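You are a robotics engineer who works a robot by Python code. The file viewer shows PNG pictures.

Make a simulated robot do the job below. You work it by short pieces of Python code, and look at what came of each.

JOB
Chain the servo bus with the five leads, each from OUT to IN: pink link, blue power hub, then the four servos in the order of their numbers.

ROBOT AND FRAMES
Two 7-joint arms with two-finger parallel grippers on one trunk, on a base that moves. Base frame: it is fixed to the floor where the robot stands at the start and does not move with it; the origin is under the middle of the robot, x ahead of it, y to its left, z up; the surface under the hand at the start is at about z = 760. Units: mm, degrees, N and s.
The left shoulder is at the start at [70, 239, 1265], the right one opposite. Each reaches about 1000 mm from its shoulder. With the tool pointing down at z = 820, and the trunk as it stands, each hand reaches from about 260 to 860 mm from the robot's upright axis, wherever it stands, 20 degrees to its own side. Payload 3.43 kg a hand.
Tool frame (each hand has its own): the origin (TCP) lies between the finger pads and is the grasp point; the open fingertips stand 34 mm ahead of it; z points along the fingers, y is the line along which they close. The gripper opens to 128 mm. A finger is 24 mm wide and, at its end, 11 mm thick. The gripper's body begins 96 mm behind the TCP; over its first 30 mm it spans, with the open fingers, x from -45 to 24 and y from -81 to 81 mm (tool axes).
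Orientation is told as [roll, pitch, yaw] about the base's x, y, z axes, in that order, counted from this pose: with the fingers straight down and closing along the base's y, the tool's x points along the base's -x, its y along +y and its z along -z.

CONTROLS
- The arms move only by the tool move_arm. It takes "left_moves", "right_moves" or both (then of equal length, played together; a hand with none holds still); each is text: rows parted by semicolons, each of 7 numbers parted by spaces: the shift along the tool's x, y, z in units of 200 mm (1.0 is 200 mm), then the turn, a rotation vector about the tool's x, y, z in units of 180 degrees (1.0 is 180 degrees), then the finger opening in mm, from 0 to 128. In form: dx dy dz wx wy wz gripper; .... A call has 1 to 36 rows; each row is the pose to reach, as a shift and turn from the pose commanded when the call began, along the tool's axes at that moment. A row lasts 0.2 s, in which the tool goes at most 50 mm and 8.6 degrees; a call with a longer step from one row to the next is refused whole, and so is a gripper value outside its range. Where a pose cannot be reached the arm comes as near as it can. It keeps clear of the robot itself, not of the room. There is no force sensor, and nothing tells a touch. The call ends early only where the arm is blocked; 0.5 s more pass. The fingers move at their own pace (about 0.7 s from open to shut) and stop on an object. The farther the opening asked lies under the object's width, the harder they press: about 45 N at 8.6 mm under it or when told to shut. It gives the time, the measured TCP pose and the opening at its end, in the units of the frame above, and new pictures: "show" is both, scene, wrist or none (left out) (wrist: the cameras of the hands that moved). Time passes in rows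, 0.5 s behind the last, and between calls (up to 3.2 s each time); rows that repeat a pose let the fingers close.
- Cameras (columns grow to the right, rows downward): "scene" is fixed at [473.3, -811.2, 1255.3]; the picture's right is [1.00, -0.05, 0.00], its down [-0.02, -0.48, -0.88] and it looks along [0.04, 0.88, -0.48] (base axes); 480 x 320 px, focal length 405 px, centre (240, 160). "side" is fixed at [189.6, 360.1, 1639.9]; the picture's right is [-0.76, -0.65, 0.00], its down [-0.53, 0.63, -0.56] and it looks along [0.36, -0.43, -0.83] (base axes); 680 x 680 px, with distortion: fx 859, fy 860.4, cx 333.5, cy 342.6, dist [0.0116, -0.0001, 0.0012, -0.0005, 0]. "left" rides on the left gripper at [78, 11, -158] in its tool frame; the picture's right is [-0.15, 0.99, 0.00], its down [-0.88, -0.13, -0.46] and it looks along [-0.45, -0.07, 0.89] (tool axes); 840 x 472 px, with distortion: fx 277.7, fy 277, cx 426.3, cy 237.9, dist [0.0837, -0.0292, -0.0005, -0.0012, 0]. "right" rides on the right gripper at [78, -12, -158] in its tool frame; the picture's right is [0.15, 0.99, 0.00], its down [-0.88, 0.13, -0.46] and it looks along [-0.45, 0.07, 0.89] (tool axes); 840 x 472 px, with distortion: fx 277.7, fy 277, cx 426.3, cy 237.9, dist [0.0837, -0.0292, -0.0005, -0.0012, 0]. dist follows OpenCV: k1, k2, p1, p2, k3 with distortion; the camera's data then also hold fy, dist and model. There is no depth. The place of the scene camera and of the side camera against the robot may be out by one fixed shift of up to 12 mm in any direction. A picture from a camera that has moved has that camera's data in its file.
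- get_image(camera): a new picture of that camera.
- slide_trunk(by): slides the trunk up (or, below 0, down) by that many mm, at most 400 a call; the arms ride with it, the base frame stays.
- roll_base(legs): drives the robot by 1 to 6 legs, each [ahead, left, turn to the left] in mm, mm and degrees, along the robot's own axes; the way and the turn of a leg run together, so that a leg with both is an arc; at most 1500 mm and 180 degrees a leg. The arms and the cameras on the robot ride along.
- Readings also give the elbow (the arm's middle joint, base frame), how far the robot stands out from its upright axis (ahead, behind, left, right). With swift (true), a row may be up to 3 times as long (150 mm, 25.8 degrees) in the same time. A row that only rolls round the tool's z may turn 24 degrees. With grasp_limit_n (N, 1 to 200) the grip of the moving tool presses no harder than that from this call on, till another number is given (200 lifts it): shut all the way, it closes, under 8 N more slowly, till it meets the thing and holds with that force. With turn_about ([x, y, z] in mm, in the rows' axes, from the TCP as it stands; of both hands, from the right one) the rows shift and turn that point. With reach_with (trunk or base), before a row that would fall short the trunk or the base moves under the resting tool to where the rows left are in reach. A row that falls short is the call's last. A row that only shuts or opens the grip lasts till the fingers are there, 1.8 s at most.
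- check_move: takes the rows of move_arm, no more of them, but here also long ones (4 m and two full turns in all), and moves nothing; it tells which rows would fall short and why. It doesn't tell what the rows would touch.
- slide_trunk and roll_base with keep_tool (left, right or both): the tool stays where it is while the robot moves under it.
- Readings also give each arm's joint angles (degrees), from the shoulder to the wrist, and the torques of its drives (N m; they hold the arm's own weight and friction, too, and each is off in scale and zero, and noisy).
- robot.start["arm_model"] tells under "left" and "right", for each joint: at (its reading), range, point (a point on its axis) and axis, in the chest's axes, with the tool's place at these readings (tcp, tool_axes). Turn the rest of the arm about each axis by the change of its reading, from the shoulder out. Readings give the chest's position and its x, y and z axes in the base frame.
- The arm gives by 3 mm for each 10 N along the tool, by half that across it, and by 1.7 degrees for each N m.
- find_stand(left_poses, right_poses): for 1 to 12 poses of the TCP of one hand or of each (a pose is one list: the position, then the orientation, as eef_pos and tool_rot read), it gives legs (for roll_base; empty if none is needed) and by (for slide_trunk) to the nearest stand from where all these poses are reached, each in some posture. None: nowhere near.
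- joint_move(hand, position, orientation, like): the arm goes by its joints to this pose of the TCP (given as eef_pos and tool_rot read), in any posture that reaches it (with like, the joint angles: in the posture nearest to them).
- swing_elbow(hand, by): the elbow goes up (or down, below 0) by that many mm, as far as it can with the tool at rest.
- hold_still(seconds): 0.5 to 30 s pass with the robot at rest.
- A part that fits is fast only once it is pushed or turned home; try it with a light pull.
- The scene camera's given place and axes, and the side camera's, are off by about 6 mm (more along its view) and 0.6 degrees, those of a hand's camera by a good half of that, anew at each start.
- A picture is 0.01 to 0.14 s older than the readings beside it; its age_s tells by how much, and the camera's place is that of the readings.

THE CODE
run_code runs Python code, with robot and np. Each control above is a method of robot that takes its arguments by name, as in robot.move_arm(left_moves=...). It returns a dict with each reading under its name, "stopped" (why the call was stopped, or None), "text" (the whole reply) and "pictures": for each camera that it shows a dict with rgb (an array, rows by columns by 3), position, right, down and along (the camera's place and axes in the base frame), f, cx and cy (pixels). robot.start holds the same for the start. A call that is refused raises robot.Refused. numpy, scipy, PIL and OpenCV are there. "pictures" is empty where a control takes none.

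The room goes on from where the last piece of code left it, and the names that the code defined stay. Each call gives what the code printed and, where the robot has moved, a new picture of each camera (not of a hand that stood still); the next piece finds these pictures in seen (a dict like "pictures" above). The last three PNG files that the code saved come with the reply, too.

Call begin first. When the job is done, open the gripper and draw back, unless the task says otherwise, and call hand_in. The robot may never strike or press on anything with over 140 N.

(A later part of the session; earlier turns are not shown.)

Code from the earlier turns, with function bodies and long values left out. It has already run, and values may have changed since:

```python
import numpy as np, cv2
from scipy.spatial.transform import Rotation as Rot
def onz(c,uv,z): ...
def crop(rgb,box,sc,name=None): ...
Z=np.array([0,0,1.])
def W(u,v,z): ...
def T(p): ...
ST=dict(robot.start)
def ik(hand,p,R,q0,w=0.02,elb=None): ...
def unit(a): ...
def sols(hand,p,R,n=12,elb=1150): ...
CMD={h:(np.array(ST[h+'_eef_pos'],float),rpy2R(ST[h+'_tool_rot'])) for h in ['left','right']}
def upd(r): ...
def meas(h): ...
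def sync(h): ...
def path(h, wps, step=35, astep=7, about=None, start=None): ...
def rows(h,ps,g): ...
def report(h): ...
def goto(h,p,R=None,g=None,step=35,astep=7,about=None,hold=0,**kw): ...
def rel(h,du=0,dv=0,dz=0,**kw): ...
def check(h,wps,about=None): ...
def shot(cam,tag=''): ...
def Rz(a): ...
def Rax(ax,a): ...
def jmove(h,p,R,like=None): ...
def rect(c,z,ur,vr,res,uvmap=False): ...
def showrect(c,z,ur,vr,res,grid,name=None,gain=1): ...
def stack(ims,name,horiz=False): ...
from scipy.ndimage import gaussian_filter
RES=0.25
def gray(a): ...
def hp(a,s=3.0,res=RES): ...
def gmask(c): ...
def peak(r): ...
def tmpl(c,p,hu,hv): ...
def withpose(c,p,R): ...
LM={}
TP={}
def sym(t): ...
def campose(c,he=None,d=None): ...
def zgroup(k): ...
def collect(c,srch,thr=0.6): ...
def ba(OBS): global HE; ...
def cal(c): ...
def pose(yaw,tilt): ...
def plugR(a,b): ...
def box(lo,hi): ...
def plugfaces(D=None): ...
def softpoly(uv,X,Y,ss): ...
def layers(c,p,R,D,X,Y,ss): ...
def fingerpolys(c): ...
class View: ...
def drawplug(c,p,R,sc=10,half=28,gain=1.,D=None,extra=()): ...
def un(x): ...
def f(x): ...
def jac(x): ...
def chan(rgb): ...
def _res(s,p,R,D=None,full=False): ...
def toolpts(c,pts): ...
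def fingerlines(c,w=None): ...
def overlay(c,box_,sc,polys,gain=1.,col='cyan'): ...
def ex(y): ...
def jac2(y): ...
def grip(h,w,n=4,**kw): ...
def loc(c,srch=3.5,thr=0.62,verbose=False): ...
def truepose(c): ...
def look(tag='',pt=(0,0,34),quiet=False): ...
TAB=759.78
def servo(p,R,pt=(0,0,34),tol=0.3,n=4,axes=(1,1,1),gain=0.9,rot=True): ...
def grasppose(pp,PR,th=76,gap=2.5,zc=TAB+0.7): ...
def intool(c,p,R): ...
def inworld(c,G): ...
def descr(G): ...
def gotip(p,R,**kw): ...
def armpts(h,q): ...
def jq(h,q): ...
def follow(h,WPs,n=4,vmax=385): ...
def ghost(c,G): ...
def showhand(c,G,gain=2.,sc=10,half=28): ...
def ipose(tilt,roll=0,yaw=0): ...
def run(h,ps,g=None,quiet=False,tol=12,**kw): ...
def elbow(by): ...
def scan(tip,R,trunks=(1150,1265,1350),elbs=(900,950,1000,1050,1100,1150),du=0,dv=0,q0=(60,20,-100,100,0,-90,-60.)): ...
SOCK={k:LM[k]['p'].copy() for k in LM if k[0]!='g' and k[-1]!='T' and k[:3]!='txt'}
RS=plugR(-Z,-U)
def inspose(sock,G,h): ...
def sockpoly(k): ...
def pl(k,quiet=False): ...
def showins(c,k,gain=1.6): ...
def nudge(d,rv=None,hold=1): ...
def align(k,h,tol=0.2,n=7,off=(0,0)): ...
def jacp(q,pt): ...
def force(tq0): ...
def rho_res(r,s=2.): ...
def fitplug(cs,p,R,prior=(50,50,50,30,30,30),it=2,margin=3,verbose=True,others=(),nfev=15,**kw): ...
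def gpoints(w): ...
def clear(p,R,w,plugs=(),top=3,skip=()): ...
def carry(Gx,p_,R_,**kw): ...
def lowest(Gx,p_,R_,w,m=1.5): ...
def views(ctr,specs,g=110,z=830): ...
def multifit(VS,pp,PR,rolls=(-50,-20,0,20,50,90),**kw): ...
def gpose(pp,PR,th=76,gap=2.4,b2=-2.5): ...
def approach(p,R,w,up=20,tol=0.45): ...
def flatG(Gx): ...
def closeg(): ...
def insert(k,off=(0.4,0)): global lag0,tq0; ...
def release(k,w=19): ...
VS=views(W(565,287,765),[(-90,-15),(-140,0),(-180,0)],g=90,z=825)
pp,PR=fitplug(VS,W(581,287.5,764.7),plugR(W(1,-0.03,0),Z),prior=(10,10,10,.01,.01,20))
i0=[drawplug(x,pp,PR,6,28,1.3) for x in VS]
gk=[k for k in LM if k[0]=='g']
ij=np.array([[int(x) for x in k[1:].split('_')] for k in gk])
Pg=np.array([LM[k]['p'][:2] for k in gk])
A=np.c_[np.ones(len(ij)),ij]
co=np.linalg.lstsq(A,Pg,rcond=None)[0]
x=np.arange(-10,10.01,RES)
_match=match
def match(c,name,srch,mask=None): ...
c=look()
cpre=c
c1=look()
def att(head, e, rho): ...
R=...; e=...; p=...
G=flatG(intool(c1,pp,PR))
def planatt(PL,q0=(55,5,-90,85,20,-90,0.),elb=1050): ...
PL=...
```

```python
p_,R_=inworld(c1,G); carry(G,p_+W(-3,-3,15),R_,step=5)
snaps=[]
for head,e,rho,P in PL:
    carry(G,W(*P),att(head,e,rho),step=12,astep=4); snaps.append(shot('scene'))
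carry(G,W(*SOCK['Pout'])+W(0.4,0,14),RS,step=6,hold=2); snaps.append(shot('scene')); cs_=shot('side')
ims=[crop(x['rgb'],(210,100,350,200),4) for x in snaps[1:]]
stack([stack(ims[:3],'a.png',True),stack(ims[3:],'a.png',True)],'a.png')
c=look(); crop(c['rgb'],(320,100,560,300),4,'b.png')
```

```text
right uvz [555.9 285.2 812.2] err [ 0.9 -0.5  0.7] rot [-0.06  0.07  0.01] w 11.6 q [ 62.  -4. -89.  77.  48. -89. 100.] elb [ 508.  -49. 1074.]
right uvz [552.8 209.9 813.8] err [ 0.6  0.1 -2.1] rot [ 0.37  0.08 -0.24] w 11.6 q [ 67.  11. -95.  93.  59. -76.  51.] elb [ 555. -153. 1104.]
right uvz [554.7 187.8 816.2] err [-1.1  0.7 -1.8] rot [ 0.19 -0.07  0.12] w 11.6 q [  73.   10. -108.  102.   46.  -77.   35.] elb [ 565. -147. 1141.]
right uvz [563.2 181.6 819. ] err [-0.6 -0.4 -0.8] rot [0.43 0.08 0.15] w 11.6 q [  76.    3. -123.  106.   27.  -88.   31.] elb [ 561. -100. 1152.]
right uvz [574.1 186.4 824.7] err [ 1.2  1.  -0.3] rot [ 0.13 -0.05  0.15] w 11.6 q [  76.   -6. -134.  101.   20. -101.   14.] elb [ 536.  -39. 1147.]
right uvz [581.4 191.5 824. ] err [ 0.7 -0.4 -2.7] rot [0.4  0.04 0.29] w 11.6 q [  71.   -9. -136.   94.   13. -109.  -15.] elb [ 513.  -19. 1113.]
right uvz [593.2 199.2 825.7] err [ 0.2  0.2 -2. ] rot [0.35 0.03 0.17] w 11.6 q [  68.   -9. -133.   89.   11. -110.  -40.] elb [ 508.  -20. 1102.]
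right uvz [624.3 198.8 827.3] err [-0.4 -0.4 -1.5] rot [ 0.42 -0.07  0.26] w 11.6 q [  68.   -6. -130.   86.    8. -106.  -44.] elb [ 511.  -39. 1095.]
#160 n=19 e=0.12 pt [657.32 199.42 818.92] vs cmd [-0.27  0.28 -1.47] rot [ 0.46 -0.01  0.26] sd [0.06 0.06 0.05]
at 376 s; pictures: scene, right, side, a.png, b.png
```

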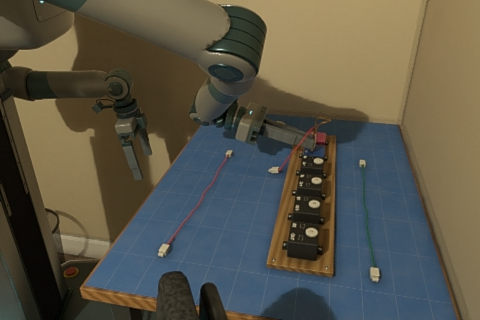

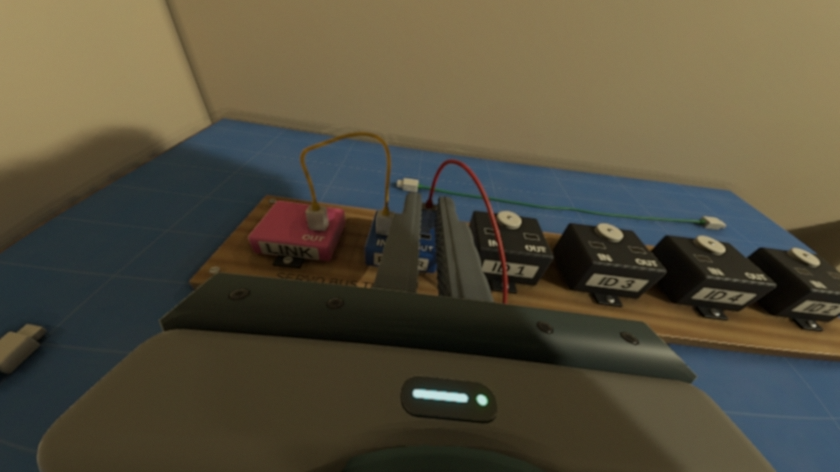

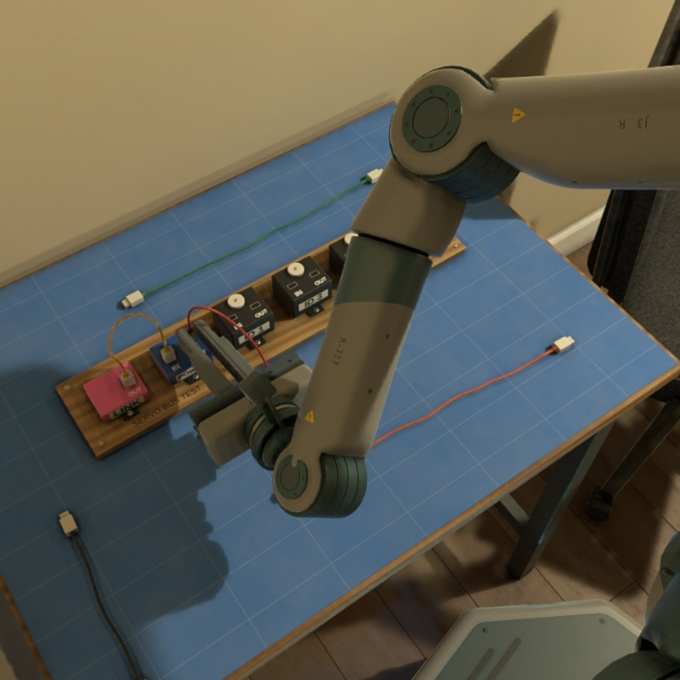

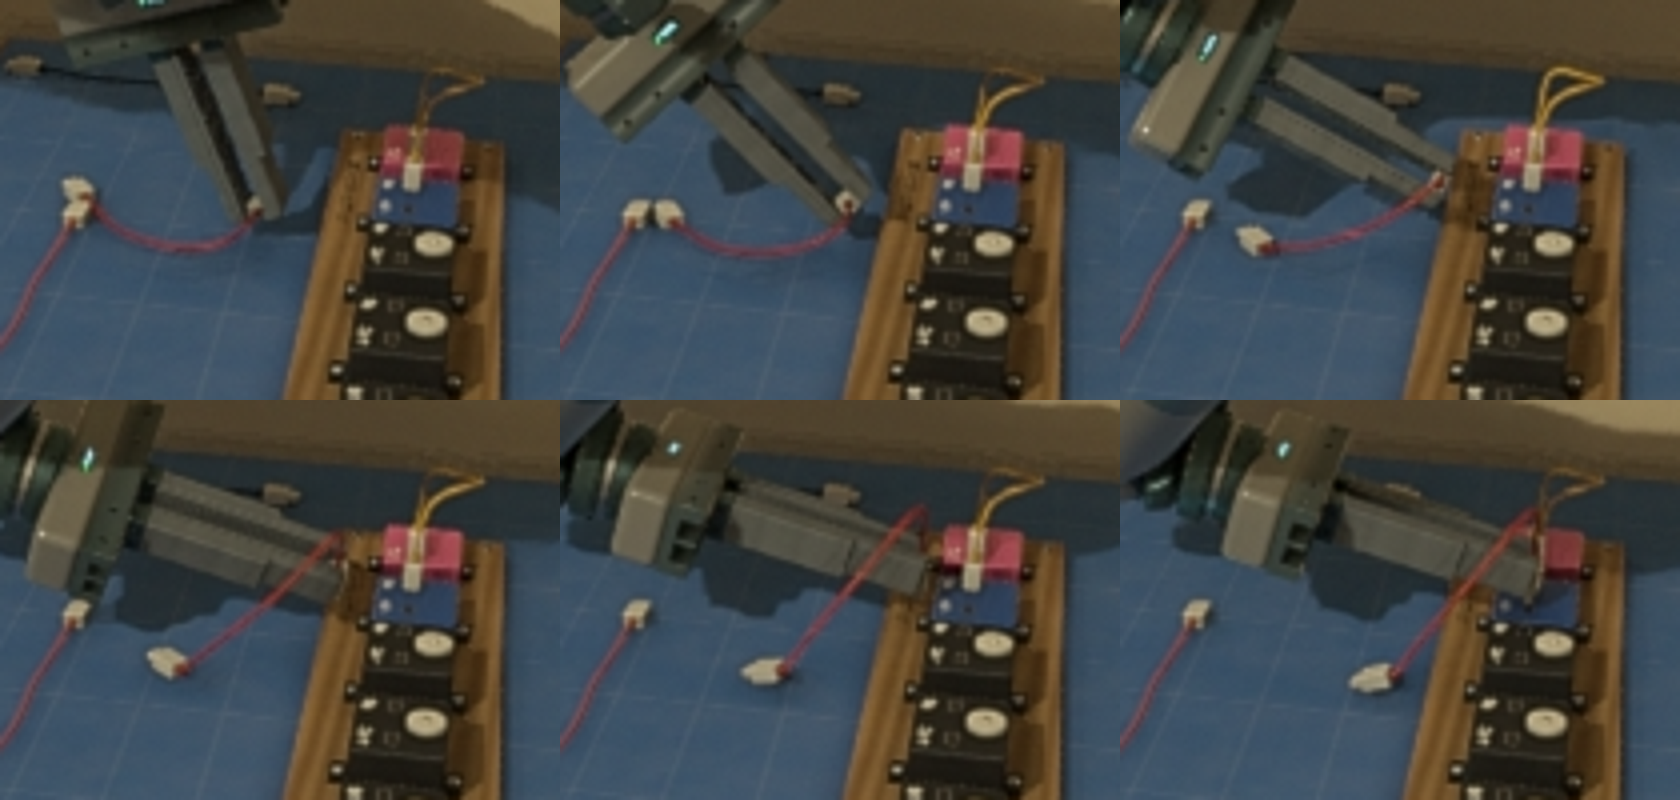

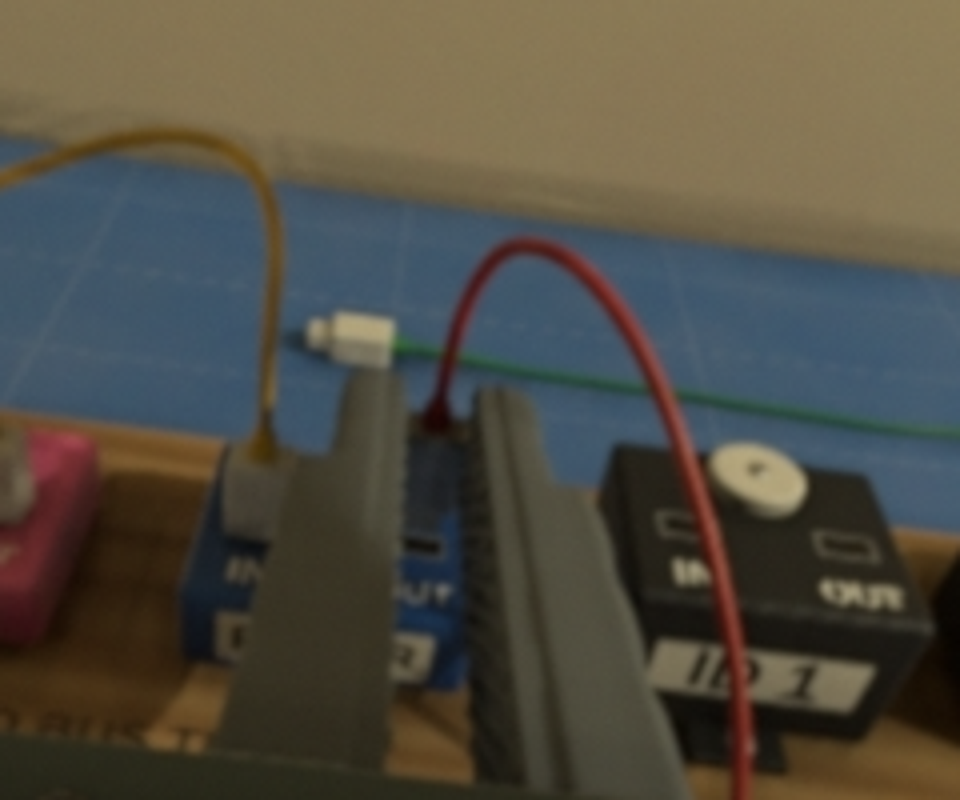

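```python
if insert('Pout',off=(0.3,0)): release('Pout')
```

```text
right uvz [624.6 198.6 825.8] err [ 0.1 -0.6 -3. ] rot [ 0.42 -0.07  0.36] w 11.6 q [  68.   -6. -130.   86.    7. -106.  -44.] elb [ 511.  -39. 1095.]
 #161 n=18 nose du,dv  0.95  0.42  shoulder h 12.38 rot [ 0.46 -0.04  0.26] lag [ 0.64  0.36 -1.62] tq [26.48, -2.8, 7.82, 2.1, -0.6, -0.19, 0.38] 11.6
 #162 n=20 nose du,dv  0.94 -0.20  shoulder h 11.37 rot [-0.11 -0.05 -0.28] lag [ 1.02  0.06 -0.97] tq [25.66, -4.17, 7.96, 1.95, -0.44, -0.39, 0.28] 11.6
 #163 n=18 nose du,dv  0.40 -0.05  shoulder h  9.53 rot [-0.1  -0.1  -0.23] lag [ 0.85  0.09 -2.16] tq [25.96, -2.21, 8.19, 2.85, -0.51, -0.46, 0.37] 11.6
  #164 n=18 du  0.36 dv -0.40 h  8.65 lag  0.3 Fz   0.5 w 11.6
  #165 n=18 du  0.83 dv  0.33 h  7.61 lag  0.5 Fz   1.4 w 11.6
  #166 n=18 du  0.83 dv  0.50 h  6.11 lag  0.2 Fz   2.8 w 11.6
  #167 n=16 du  0.81 dv  0.38 h  5.81 lag  1.1 Fz   2.8 w 11.6
  #168 n=16 du  0.81 dv  0.39 h  5.27 lag  1.7 Fz   5.6 w 11.6
  #169 n=19 du  0.80 dv  0.04 h  4.17 lag  1.8 Fz   7.1 w 11.6
  #170 n=16 du  0.84 dv -0.01 h  3.69 lag  2.6 Fz   8.7 w 11.6
  #171 n=16 du  0.83 dv  0.06 h  3.11 lag  3.2 Fz  10.0 w 11.6
  #172 n=16 du  0.79 dv  0.08 h  2.90 lag  4.2 Fz  10.6 w 11.6
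  #173 n=18 du  0.83 dv  0.01 h  0.44 lag  2.9 Fz   8.1 w 11.6
  #174 n=15 du  0.85 dv  0.05 h -0.54 lag  3.1 Fz   9.4 w 11.6
  #175 n=15 du  0.88 dv -0.01 h -0.61 lag  4.3 Fz  13.1 w 11.6
  #176 n=15 du  0.89 dv -0.04 h -0.69 lag  5.4 Fz  15.6 w 11.6
  pull: h -0.58 (was -0.69) Fz -4.6
  rest: h -0.53 Fz 5.5
right uvz [596.6 199.6 822.3] err [ 0.  -0.2 -2.7] rot [0.41 0.19 0.18] w 18.8 q [  65.   -6. -128.   88.    5. -110.  -47.] elb [ 504.  -41. 1077.]
#180 n=17 e=0.12 pt [630.62 199.64 813.79] vs cmd [ 1.1   0.11 -2.8 ] rot [0.49 0.25 0.3 ] sd [0.07 0.07 0.08]
at 390 s; pictures: scene, right, side, a.png, b.png
```

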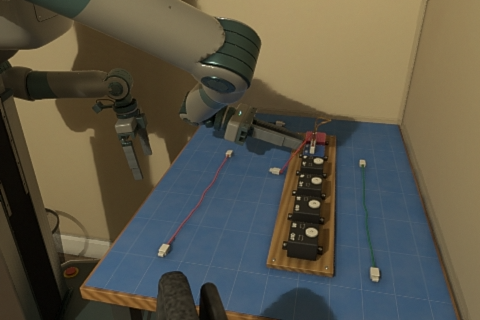

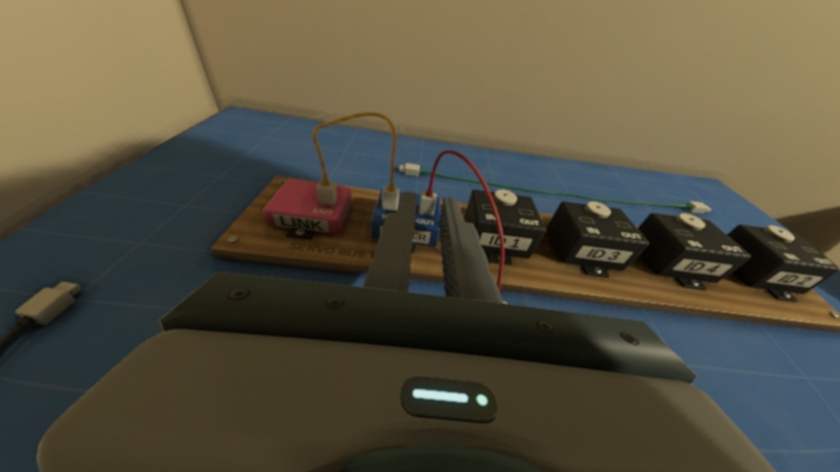

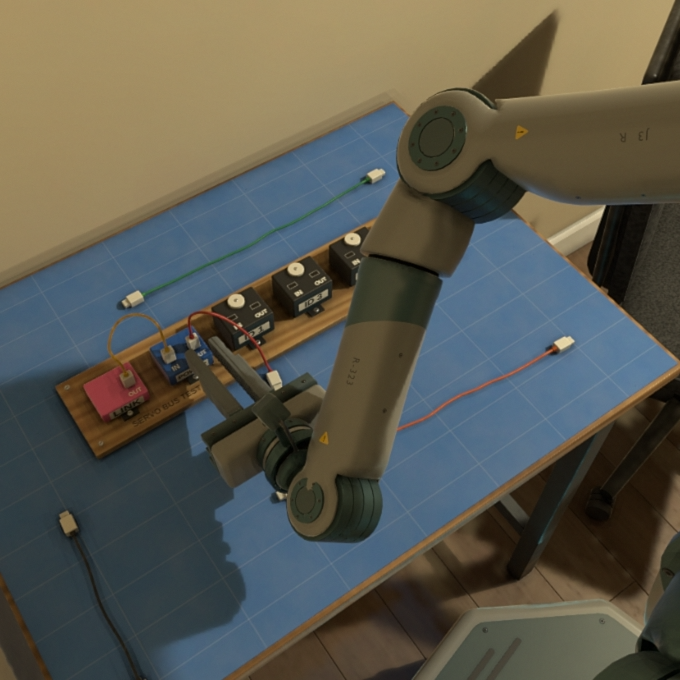

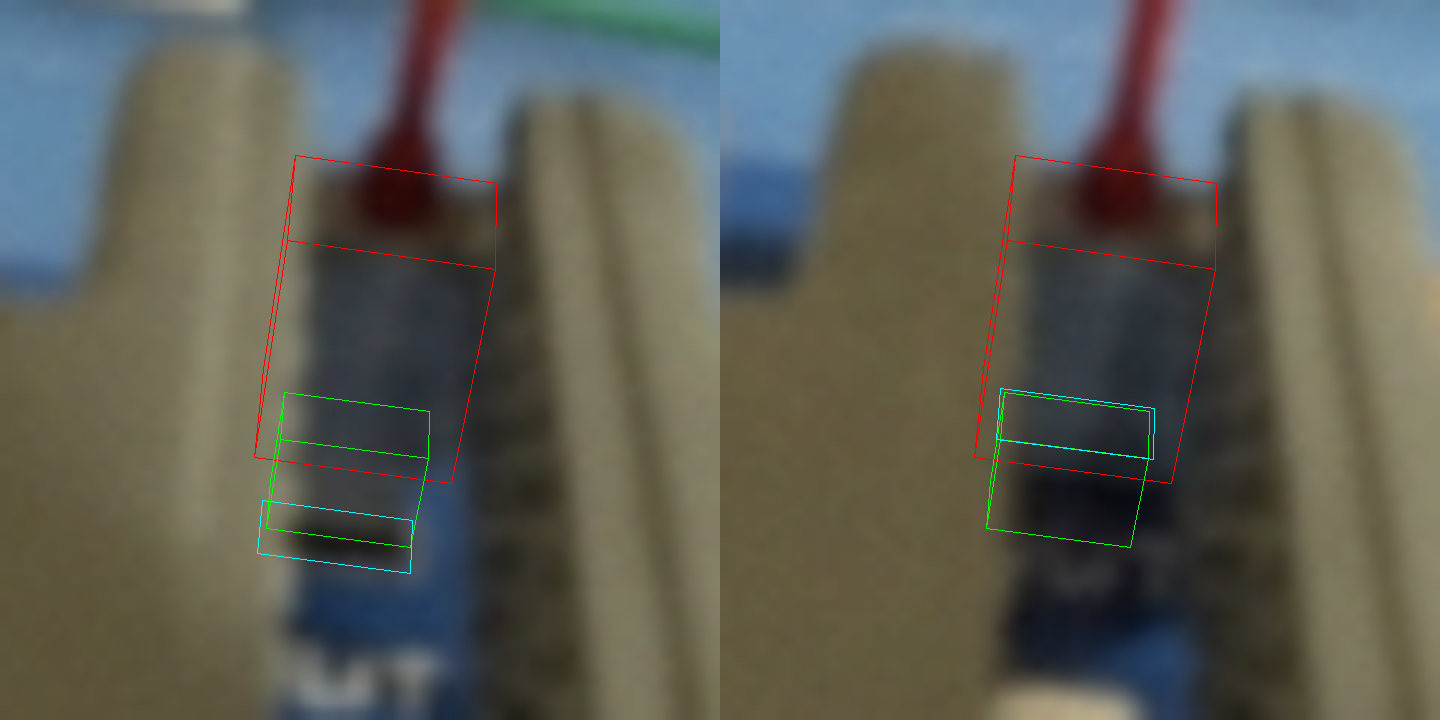

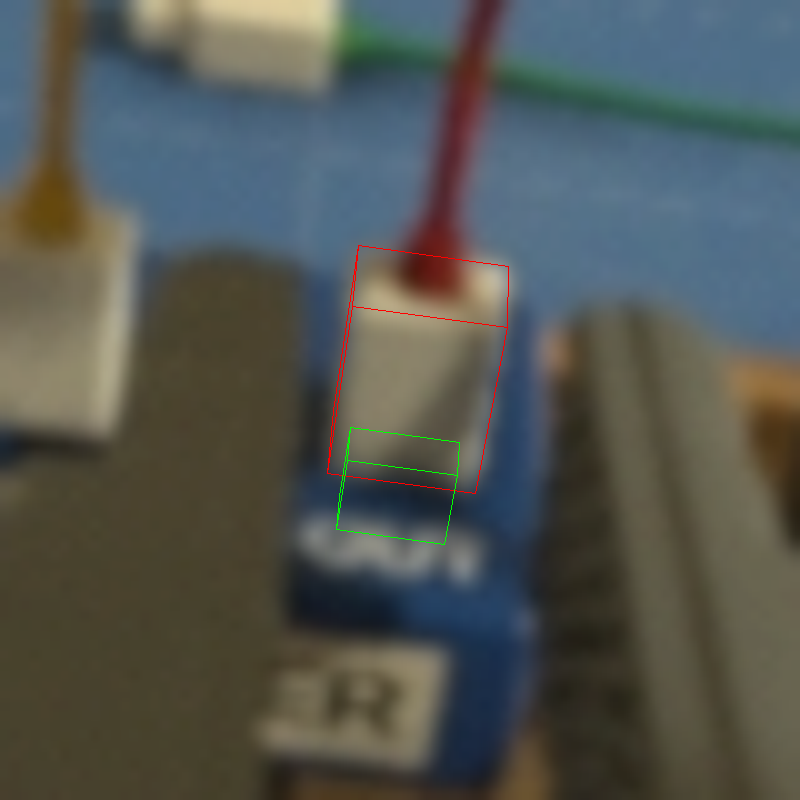

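```python
print(T(onz(seen['side'],(275,382),765)))
gotip(W(585,195,860),pose(0,60),step=15,astep=4)
gotip(W(540,150,850),pose(0,25),step=15,astep=4)
ctr=W(560,130,765)
VS=views(ctr,[(0,20),(-50,0),(-85,-15),(35,25)],g=90,z=828)
stack([showrect(x,765,(530,600),(95,165),0.2,10,None,1.2) for x in VS],'a.png',True)
```

```text
[574.61 144.56 765.  ]
right uvz [553.8 193.3 875.4] err [-1.8 -1.7 -1.6] rot [0.05 0.2  0.4 ] w 18.8 q [  70.   -2. -117.  105.   17. -112.  -51.] elb [ 534.  -66. 1114.]
right uvz [526.2 150.6 878.3] err [ 0.6  0.6 -2.5] rot [ 0.36 -0.2   0.28] w 18.8 q [ 70.  12. -99. 114.  44. -98. -62.] elb [ 561. -158. 1126.]
right uvz [530.  112.2 848.9] err [ 1.1 -0.4 -4. ] rot [0.49 0.1  0.23] w 89.7 q [  70.   25. -104.  121.   37.  -78.  -95.] elb [ 562. -258. 1133.]
at 406 s; pictures: scene, right, side, a.png
```

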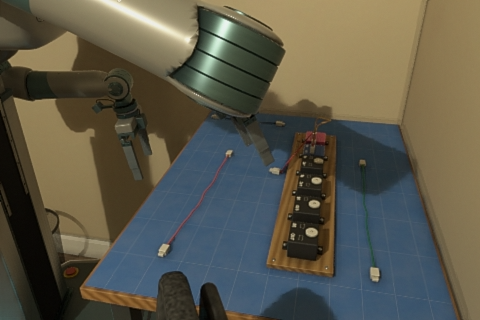

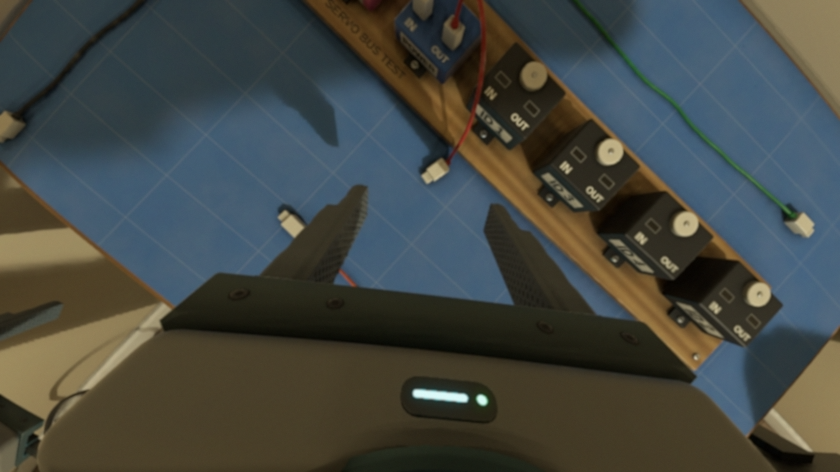

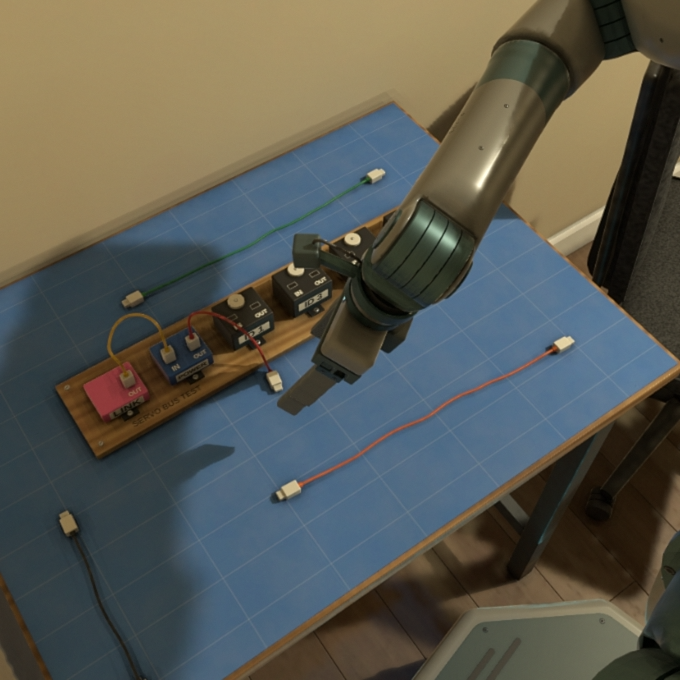

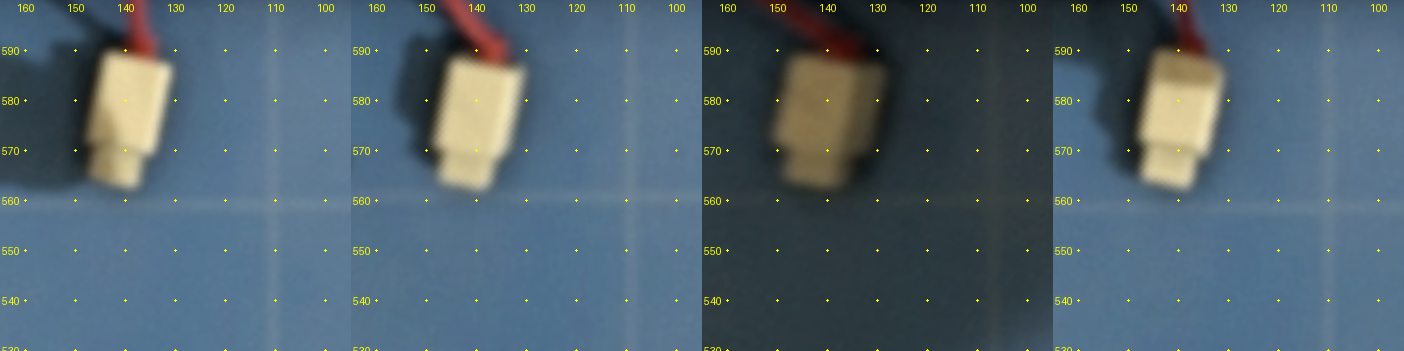

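```python
def resync():
    c=look(quiet=True)
    if c['n']>=5: CMD['right']=(c['vp'].copy(),c['vR'].copy())
    else: sync('right')
resync()
res=multifit(VS,W(571,141,765),plugR(W(-1,0.2,-0.03),Z),rolls=(-30,0,30,90))
_,pp,PR=res[0]
stack([drawplug(x,pp,PR,7,28,1.1) for x in VS],'a.png',True)
```

```text
plug [570.82 140.92 765.18] a [-0.98  0.2   0.  ] b [-0.   -0.03  1.  ] rms 1.94 sd [0.03 0.04 0.11 0.35 0.54 0.15]
plug [570.83 140.89 765.21] a [-0.98  0.2   0.01] b [ 0.   -0.01  1.  ] rms 1.94 sd [0.03 0.04 0.11 0.45 0.52 0.18]
plug [570.82 140.89 765.26] a [-0.98  0.2   0.01] b [ 0.01 -0.01  1.  ] rms 1.93 sd [0.03 0.07 0.08 0.44 0.49 0.28]
plug [570.82 140.73 765.17] a [-0.98  0.18  0.05] b [ 0.15  0.91 -0.39] rms 2.18 sd [0.04 0.11 0.04 0.42 0.29 0.48]
at 406 s; pictures: a.png
```

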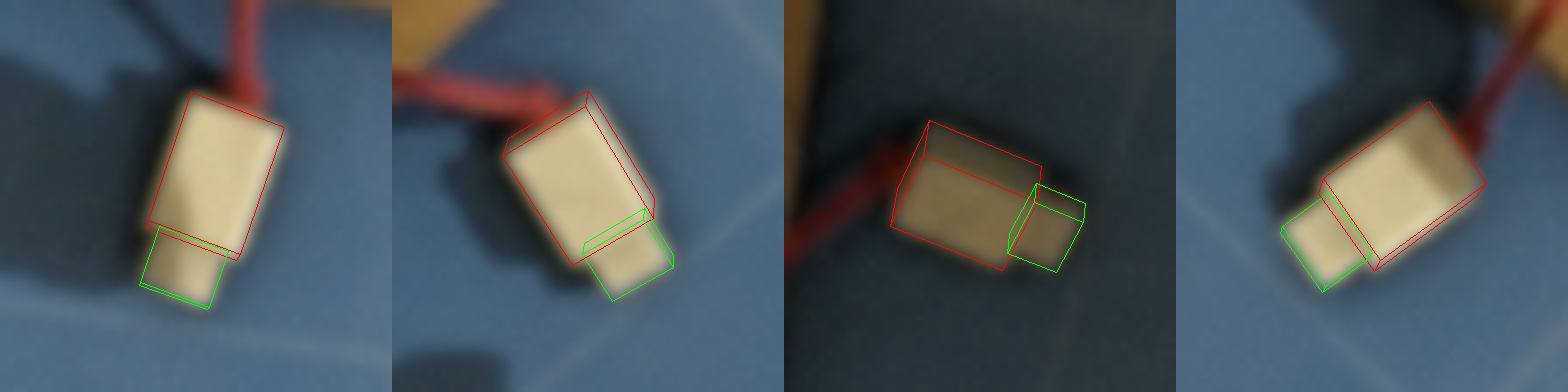

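```python
pp,PR=fitplug(VS,pp*[1,1,0]+Z*764.7,plugR(PR[:,0]*[1,1,0],Z),prior=(10,10,10,.01,.01,20))
p,R=grasppose(pp,PR,92,-4,TAB+1.8); print(clear(p,R,20,[(pp,PR)],4))
c=approach(p,R,20,tol=0.8)
run('right',[CMD['right']]*7,0,grasp_limit_n=15)
c=look(); Gt=intool(c,pp,PR)
Rn=plugR(W(-1,0.0,0),Z); pn=W(555,143,765.6)
carry(Gt,pp+Z*1.2,PR,step=2)
carry(Gt,pn,Rn,step=4,astep=2,hold=5)
run('right',[CMD['right']]*6,[10,14,17,19,20,20],grasp_limit_n=200)
rel('right',dz=30,step=8)
VS=views(W(565,143,765),[(0,15),(-50,0),(30,20)],g=90,z=828)
stack([showrect(x,765,(530,600),(105,175),0.2,10,None,1.2) for x in VS],'a.png',True)
```

```text
plug [570.82 140.89 765.18] a [-0.98  0.2   0.  ] b [-0. -0.  1.] rms 1.94 sd [0.03 0.03 0.09 0.01 0.01 0.15]
[(1.0, 'table'), (3.5, 'plug0'), (6.4, 'board'), (30.5, '1tab')]
right uvz [576.  139.8 816.8] err [-0.8  0.1  1.7] rot [-0.12 -0.08  0.41] w 19.5 q [ 65.  16. -90.  93.  64. -85. -76.] elb [ 555. -190. 1101.]
  servo #186 n=25 err [-0.18 -1.63 -1.21] rot [ 0.16  0.02 -0.3 ]
  servo #187 n=24 err [-0.27 -0.8  -0.24] rot [ 0.15  0.05 -0.27]
  servo #188 n=24 err [-0.18 -0.75 -0.13] rot [ 0.14  0.05 -0.28]
  servo #189 n=24 err [-0.19  0.6   0.59] rot [ 0.14  0.06 -0.28]
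  servo #190 n=22 err [ 0.85  1.18 -2.1 ] rot [ 0.18  0.   -0.3 ]
  servo #191 n=22 err [ 0.21  0.81 -1.21] rot [ 0.16  0.02 -0.28]
  servo #192 n=21 err [-0.19 -0.59 -1.02] rot [ 0.15  0.01 -0.29]
  servo #193 n=21 err [-0.31 -0.03 -0.3 ] rot [ 0.15  0.03 -0.27]
right uvz [576.9 139.1 795.8] err [-0.7  0.8  2.3] rot [-0.29  0.06  0.2 ] w 12.3 q [ 64.  16. -91.  91.  62. -83. -77.] elb [ 547. -195. 1087.]
#194 n=21 e=0.13 pt [578.33 139.63 761.45] vs cmd [-0.4   1.55  1.93] rot [-0.21  0.1   0.29] sd [0.02 0.03 0.04]
right uvz [576.9 140.2 797.1] err [-0.3  0.2  0.5] rot [-0.08 -0.04 -0.08] w 12.3 q [ 64.  15. -91.  91.  63. -84. -77.] elb [ 550. -191. 1088.]
right uvz [561.1 144.2 797.5] err [-0.4  0.8  1.6] rot [-0.17 -0.05  0.02] w 12.3 q [ 65.  15. -93.  93.  63. -83. -86.] elb [ 550. -188. 1094.]
right uvz [560.6 144.5 797.6] err [-0.9  1.1  1.7] rot [-0.18  0.05  0.02] w 20.1 q [ 65.  15. -93.  93.  63. -83. -86.] elb [ 550. -187. 1094.]
right uvz [560.3 143.7 828. ] err [-1.2  0.3  2.1] rot [-0.18  0.05  0.02] w 20.1 q [ 67.  16. -91.  96.  65. -85. -84.] elb [ 556. -192. 1109.]
right uvz [538.6 131.7 856.6] err [-0.7 -0.6  1.4] rot [-0.02  0.22  0.25] w 90.3 q [  72.   21. -101.  115.   46.  -80.  -94.] elb [ 568. -225. 1140.]
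at 430 s; pictures: scene, right, side, a.png
```

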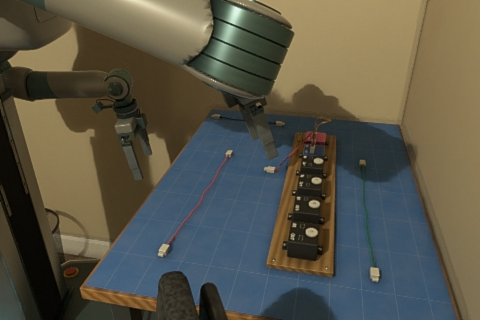

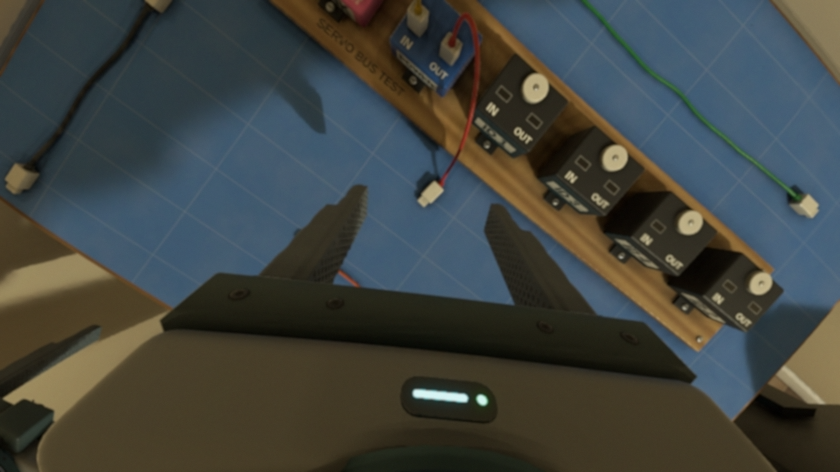

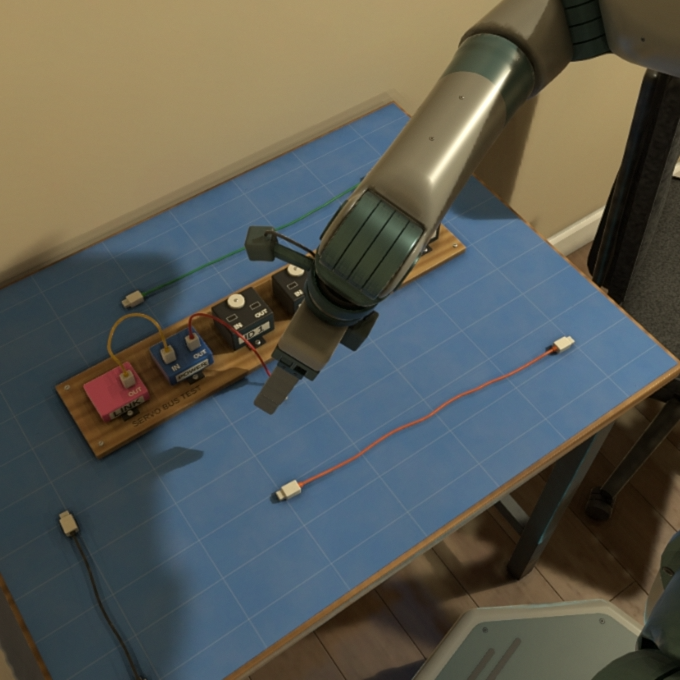

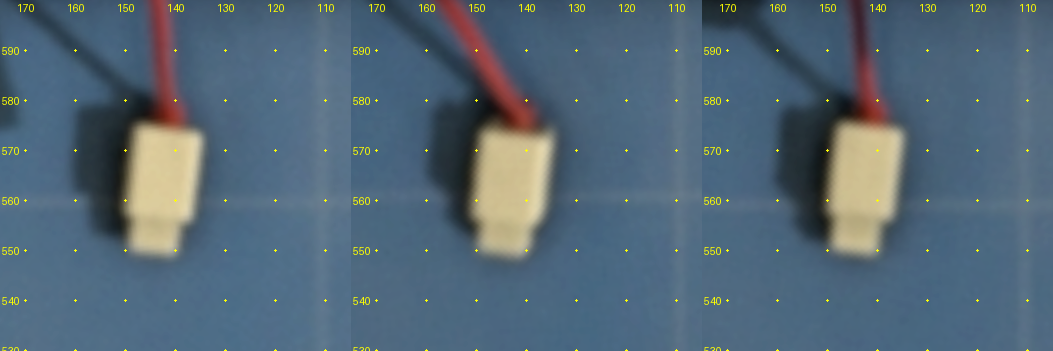

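```python
pp,PR=fitplug(VS,W(557.5,143.5,764.9),plugR(W(-1,0.12,0),Z))
pp,PR=fitplug(VS,pp,plugR(PR[:,0]*[1,1,0],Z),prior=(10,10,10,.01,.01,20))
def pick(pp,PR,th=76,gap=2.6,w=20,others=()):
    global G,c1,cpre
    pp=pp.copy(); pp[2]=TAB+4.95
    p,R=grasppose(pp,PR,th,gap); cl=clear(p,R,w,[(pp,PR)]+list(others),4); print(cl)
    if cl[0][0]<0.3: raise RuntimeError('no room')
    cpre=approach(p,R,w); descr(intool(cpre,pp,PR))
    closeg(); c1=look(); G=flatG(intool(c1,pp,PR)); descr(G)
    stack([drawplug(cpre,pp,PR,10,28,1.5,extra=fingerlines(cpre)),showhand(c1,G,1.6)],'a.png',True)
resync(); pick(pp,PR)
```

```text
plug [557.23 143.63 764.92] a [-0.99  0.13 -0.08] b [-0.08  0.01  1.  ] rms 1.29 sd [0.05 0.03 0.19 0.4  0.7  0.16]
plug [557.11 143.65 765.21] a [-0.99  0.13 -0.  ] b [-0.  0.  1.] rms 1.37 sd [0.04 0.03 0.2  0.01 0.01 0.15]
[(0.7, 'table'), (3.5, 'plug0'), (12.7, 'board'), (34.9, '1tab')]
right uvz [583.3 139.4 814.7] err [-0.9 -0.7 -1.1] rot [-0.22 -0.17 -0.29] w 20.3 q [ 67.  16. -89.  81.  82. -82. -93.] elb [ 557. -189. 1109.]
  servo #199 n=24 err [ 0.53 -0.13  1.37] rot [0.27 0.16 0.16]
  servo #200 n=23 err [ 0.46 -0.2  -0.53] rot [0.26 0.2  0.18]
  servo #201 n=20 err [-0.37 -0.19 -2.83] rot [0.28 0.19 0.18]
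  servo #202 n=19 err [-0.43  0.56 -0.35] rot [0.27 0.17 0.17]
  servo #203 n=20 err [-0.08  0.08 -0.63] rot [0.28 0.17 0.19]
  servo #204 n=19 err [ 0.18 -0.27  0.23] rot [0.29 0.18 0.18]
in hand: pos [-14.     0.29  35.81] th 76.22 a_y 0.18 b_y 0.26 C2(a,w,b) [-2.38 -0.29  1.28] C1 [-25.68  -0.2   -4.44]
right uvz [579.3 141.5 796.5] err [-0.5  0.6 -0.6] rot [-0.3  -0.06 -0.16] w 12.0 q [ 65.  15. -90.  80.  81. -81. -94.] elb [ 551. -185. 1100.]
#205 n=19 e=0.20 pt [570.7  142.32 763.5 ] vs cmd [-0.89  0.37 -0.6 ] rot [-0.39  0.   -0.16] sd [0.03 0.03 0.04]
in hand: pos [-13.54   0.    36.1 ] th 76.05 a_y 0.00 b_y 0.00 C2(a,w,b) [-2.    0.    1.66] C1 [-25.29   0.    -4.12]
at 439 s; pictures: scene, right, side, a.png
```

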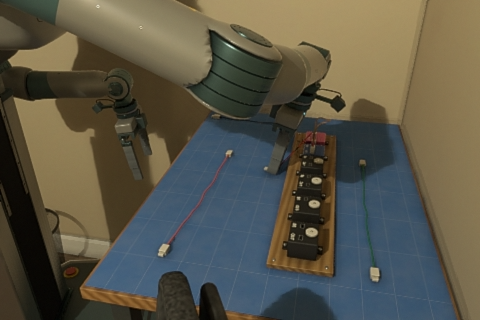

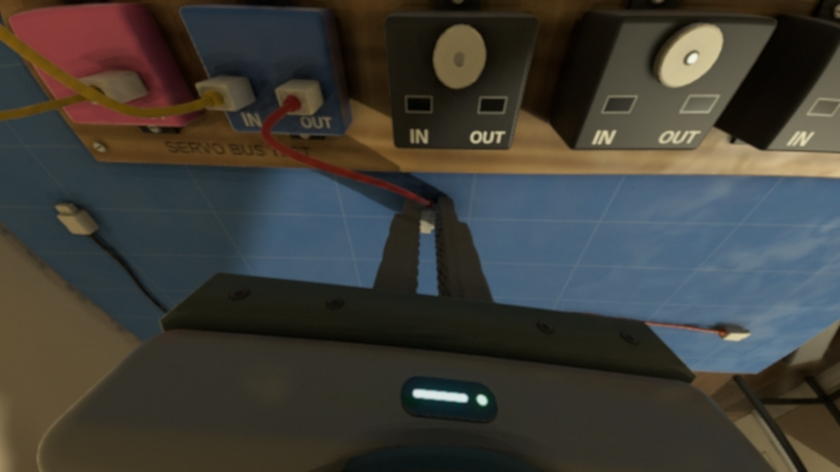

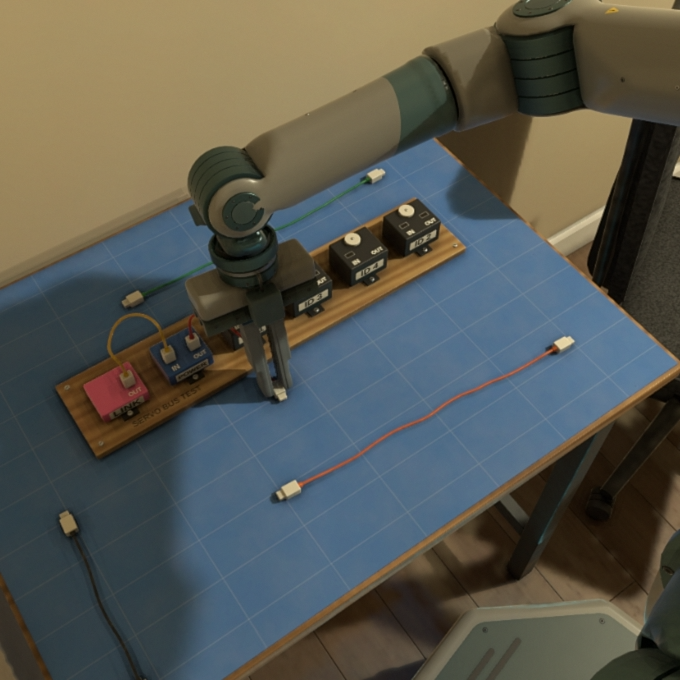

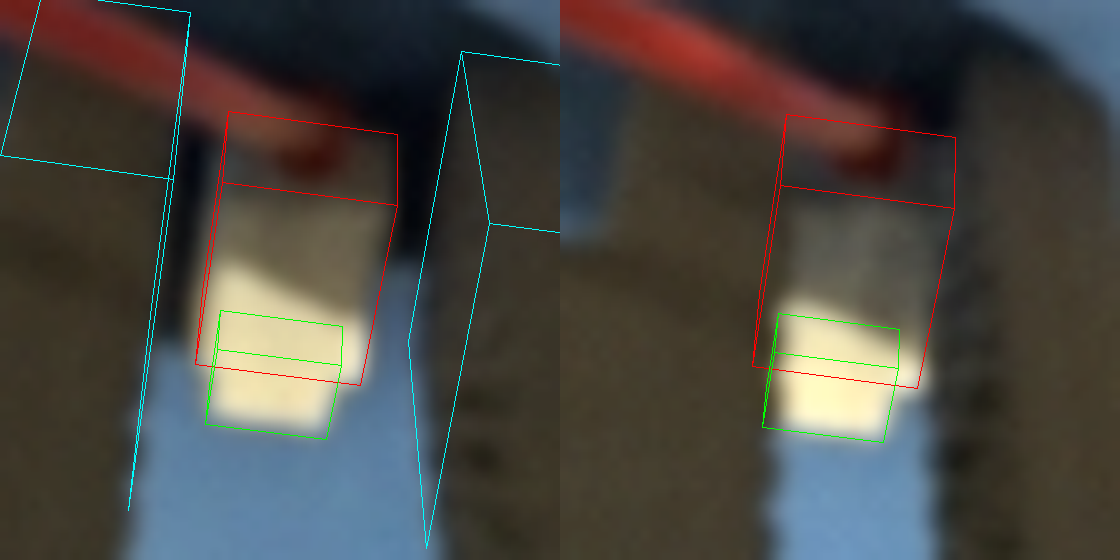

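```python
G=flatG(intool(c1,W(557.25,143.63,764.75),plugR(W(-0.99,0.13,-0.07),Z))); descr(G)
p_,R_=inworld(c1,G)
def slerp(Ra,Rb,t): return Rot.from_rotvec(Rot.from_matrix(Rb@Ra.T).as_rotvec()*t).as_matrix()@Ra
carry(G,p_+W(3,0,22),R_,step=5,hold=1); c2=look()
carry(G,W(595,143,825),slerp(R_,RS,0.5),step=8,astep=3); c3=look()
elbow(float(1010-ST['right_elbow'][2])); resync()
carry(G,W(635,146,830),RS,step=8,astep=3,hold=1); c4=look()
stack([showhand(x,G,1.6,7) for x in (c1,c2,c3,c4)],'a.png',True)
```

```text
in hand: pos [-13.41   0.    36.04] th 72.04 a_y 0.00 b_y 0.00 C2(a,w,b) [-1.97  0.    1.51] C1 [-24.8    0.    -5.89]
right uvz [582.4 142.4 819.6] err [0.6 0.9 1.1] rot [ 0.09 -0.06 -0.  ] w 12.0 q [ 67.  15. -89.  81.  82. -83. -93.] elb [ 556. -191. 1111.]
#206 n=24 e=0.18 pt [574.29 143.29 785.91] vs cmd [0.59 0.97 0.42] rot [ 0.04 -0.05 -0.02] sd [0.03 0.03 0.04]
right uvz [589.5 141.2 862.2] err [ 0.3 -1.4 -0.8] rot [ 0.09 -0.08 -0.23] w 12.0 q [  73.   14. -103.  107.   42.  -92.  -61.] elb [ 567. -173. 1145.]
#207 n=37 e=0.09 pt [605.98 140.9  831.92] vs cmd [ 0.29 -1.19 -1.37] rot [ 0.09 -0.1  -0.23] sd [0.04 0.05 0.05]
chest axes: [[1.0, -0.0028, -0.0016], [0.0028, 1.0, -0.0004], [0.0016, 0.0004, 1.0]]
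right uvz [588.8 140.6 861.9] err [-0.4 -2.  -1.1] rot [ 0.09 -0.08 -0.23] w 12.0 q [  50.   13.  -75.  107.   23. -107.  -85.] elb [ 497. -190. 1008.]
right uvz [603.6 146.6 854.5] err [-1.3  0.6  0.6] rot [-0.19  0.04  0.14] w 12.0 q [  50.   10. -101.  101.  -21. -109.  -75.] elb [ 486. -166.  994.]
#209 n=18 e=0.11 pt [636.84 146.94 843.71] vs cmd [-0.35  0.94  0.32] rot [-0.13  0.04  0.16] sd [0.08 0.08 0.06]
at 450 s; pictures: scene, right, side, a.png
```

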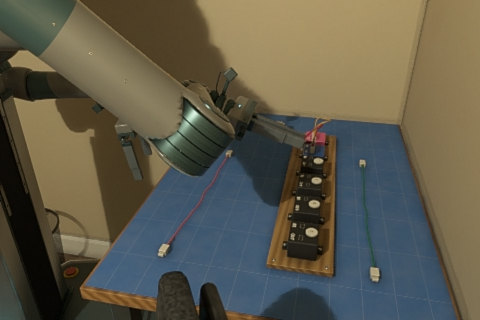

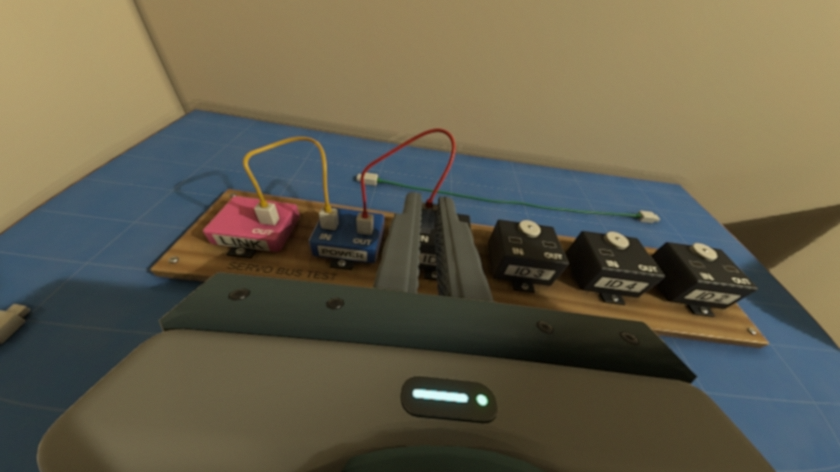

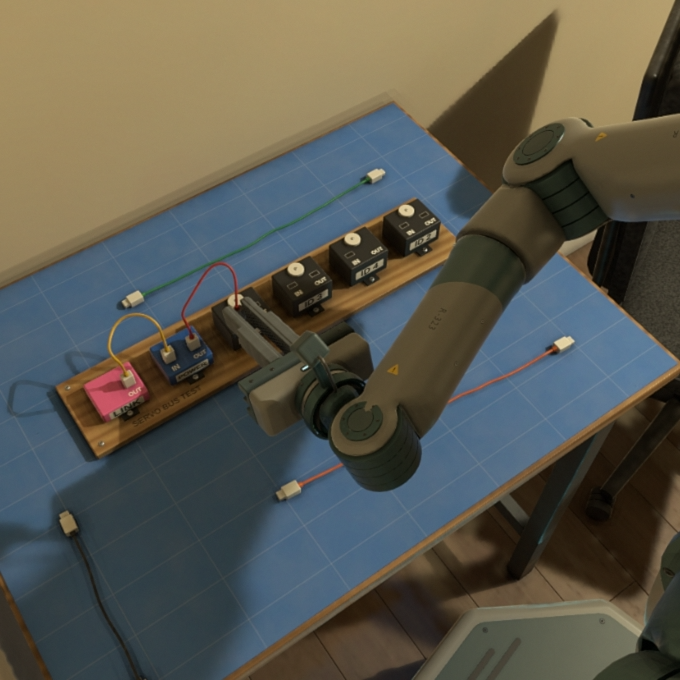

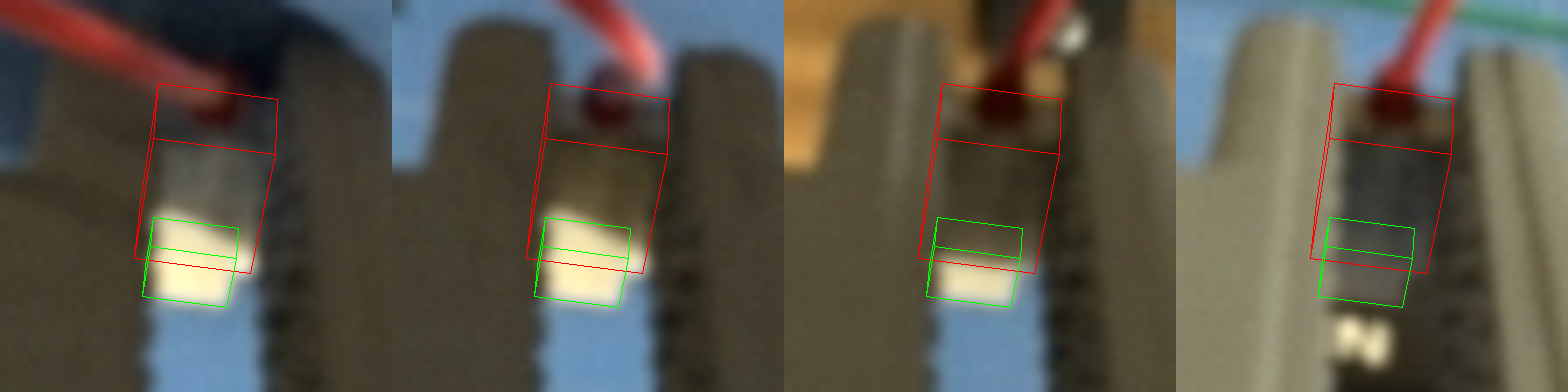

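```python
p,R=inspose('1in',G,0); print(clear(p+W(0.7,0,0),R,13,top=4),clear(p+W(0.7,0,0),R,19,top=4))
if insert('1in',off=(0.6,0)): release('1in')
```

```text
[(2.0, '1'), (5.7, '1horn'), (27.9, 'P'), (28.9, 'Pout')] [(2.0, '1'), (5.7, '1horn'), (25.5, 'P'), (25.9, 'Pout')]
right uvz [625.7 146.2 843.4] err [-1.  -0.  -0.6] rot [-0.22  0.04  0.15] w 12.0 q [  50.   11. -101.   98.  -21. -105.  -74.] elb [ 487. -172.  996.]
 #210 n=22 nose du,dv -0.28  0.50  shoulder h 13.25 rot [-0.17 -0.01  0.13] lag [-0.88  0.52 -0.75] tq [24.54, -1.37, 8.17, 5.49, -0.75, 0.27, 0.4] 12.0
 #211 n=23 nose du,dv  0.94 -0.13  shoulder h 11.63 rot [-0.17 -0.02  0.15] lag [-0.19  0.19 -0.02] tq [24.09, -2.08, 8.8, 5.6, -0.67, 0.1, 0.35] 12.0
 #212 n=21 nose du,dv  0.59  0.30  shoulder h 10.59 rot [-0.15  0.01  0.15] lag [-0.33  0.54  0.  ] tq [24.19, -2.88, 7.45, 5.06, -0.89, 0.15, 0.3] 12.0
 #213 n=20 nose du,dv  0.40  0.53  shoulder h 10.59 rot [-0.16  0.02  0.15] lag [-0.53  0.95  0.18] tq [24.24, -1.77, 8.14, 5.9, -0.79, 0.35, 0.42] 12.0
 #214 n=22 nose du,dv  1.09  0.23  shoulder h 10.55 rot [-0.16  0.    0.16] lag [0.04 0.97 0.32] tq [24.29, -2.01, 8.44, 4.77, -0.8, 0.35, 0.46] 12.0
 #215 n=21 nose du,dv  0.37  0.12  shoulder h  9.66 rot [-0.15  0.04  0.14] lag [-0.38  1.   -0.42] tq [23.07, -1.96, 7.8, 5.92, -0.97, 0.08, 0.49] 12.0
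 #216 n=22 nose du,dv  0.64  0.00  shoulder h 10.20 rot [-0.18  0.01  0.13] lag [-0.25  0.96 -0.27] tq [24.96, -2.68, 8.76, 5.8, -0.72, 0.17, 0.5] 12.0
  #217 n=20 du  0.70 dv -0.17 h  9.42 lag  0.4 Fz   0.1 w 12.0
  #218 n=20 du  0.61 dv -0.20 h  8.31 lag  0.5 Fz  -0.4 w 12.0
  #219 n=20 du  1.29 dv  0.09 h  7.61 lag  1.0 Fz   3.3 w 12.0
  #220 n=20 du  1.28 dv  0.33 h  7.02 lag  1.6 Fz   1.7 w 12.0
  #221 n=20 du  1.25 dv  0.39 h  6.24 lag  2.0 Fz   3.2 w 12.0
  #222 n=20 du  1.30 dv  0.45 h  6.03 lag  3.0 Fz   4.1 w 12.0
  #223 n=20 du  1.36 dv  0.44 h  5.68 lag  3.9 Fz   7.6 w 12.0
  #224 n=19 du  1.33 dv  0.14 h  4.57 lag  4.0 Fz   7.4 w 12.0
  #225 n=19 du  1.31 dv  0.10 h  4.10 lag  4.7 Fz   8.8 w 12.0
  #226 n=19 du  1.30 dv  0.16 h  3.42 lag  5.2 Fz   9.3 w 12.0
  #227 n=19 du  1.15 dv  0.13 h  1.59 lag  4.6 Fz   8.0 w 12.0
  #228 n=19 du  1.05 dv  0.17 h  0.77 lag  5.0 Fz   7.8 w 12.0
  #229 n=19 du  1.06 dv  0.19 h  0.15 lag  5.6 Fz  10.4 w 12.0
  pull: h 0.12 (was 0.15) Fz -5.2
  rest: h 0.54 Fz -0.4
right uvz [600.8 144.9 841.1] err [ 0.5 -0.6  0.3] rot [-0.24 -0.26  0.05] w 18.8 q [  48.   10. -101.  100.  -22. -108.  -75.] elb [ 475. -169.  988.]
#233 n=20 e=0.14 pt [633.47 146.49 831.07] vs cmd [0.82 1.   0.74] rot [-0.17 -0.21  0.04] sd [0.07 0.07 0.06]
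at 467 s; pictures: scene, right, side, a.png, b.png
```

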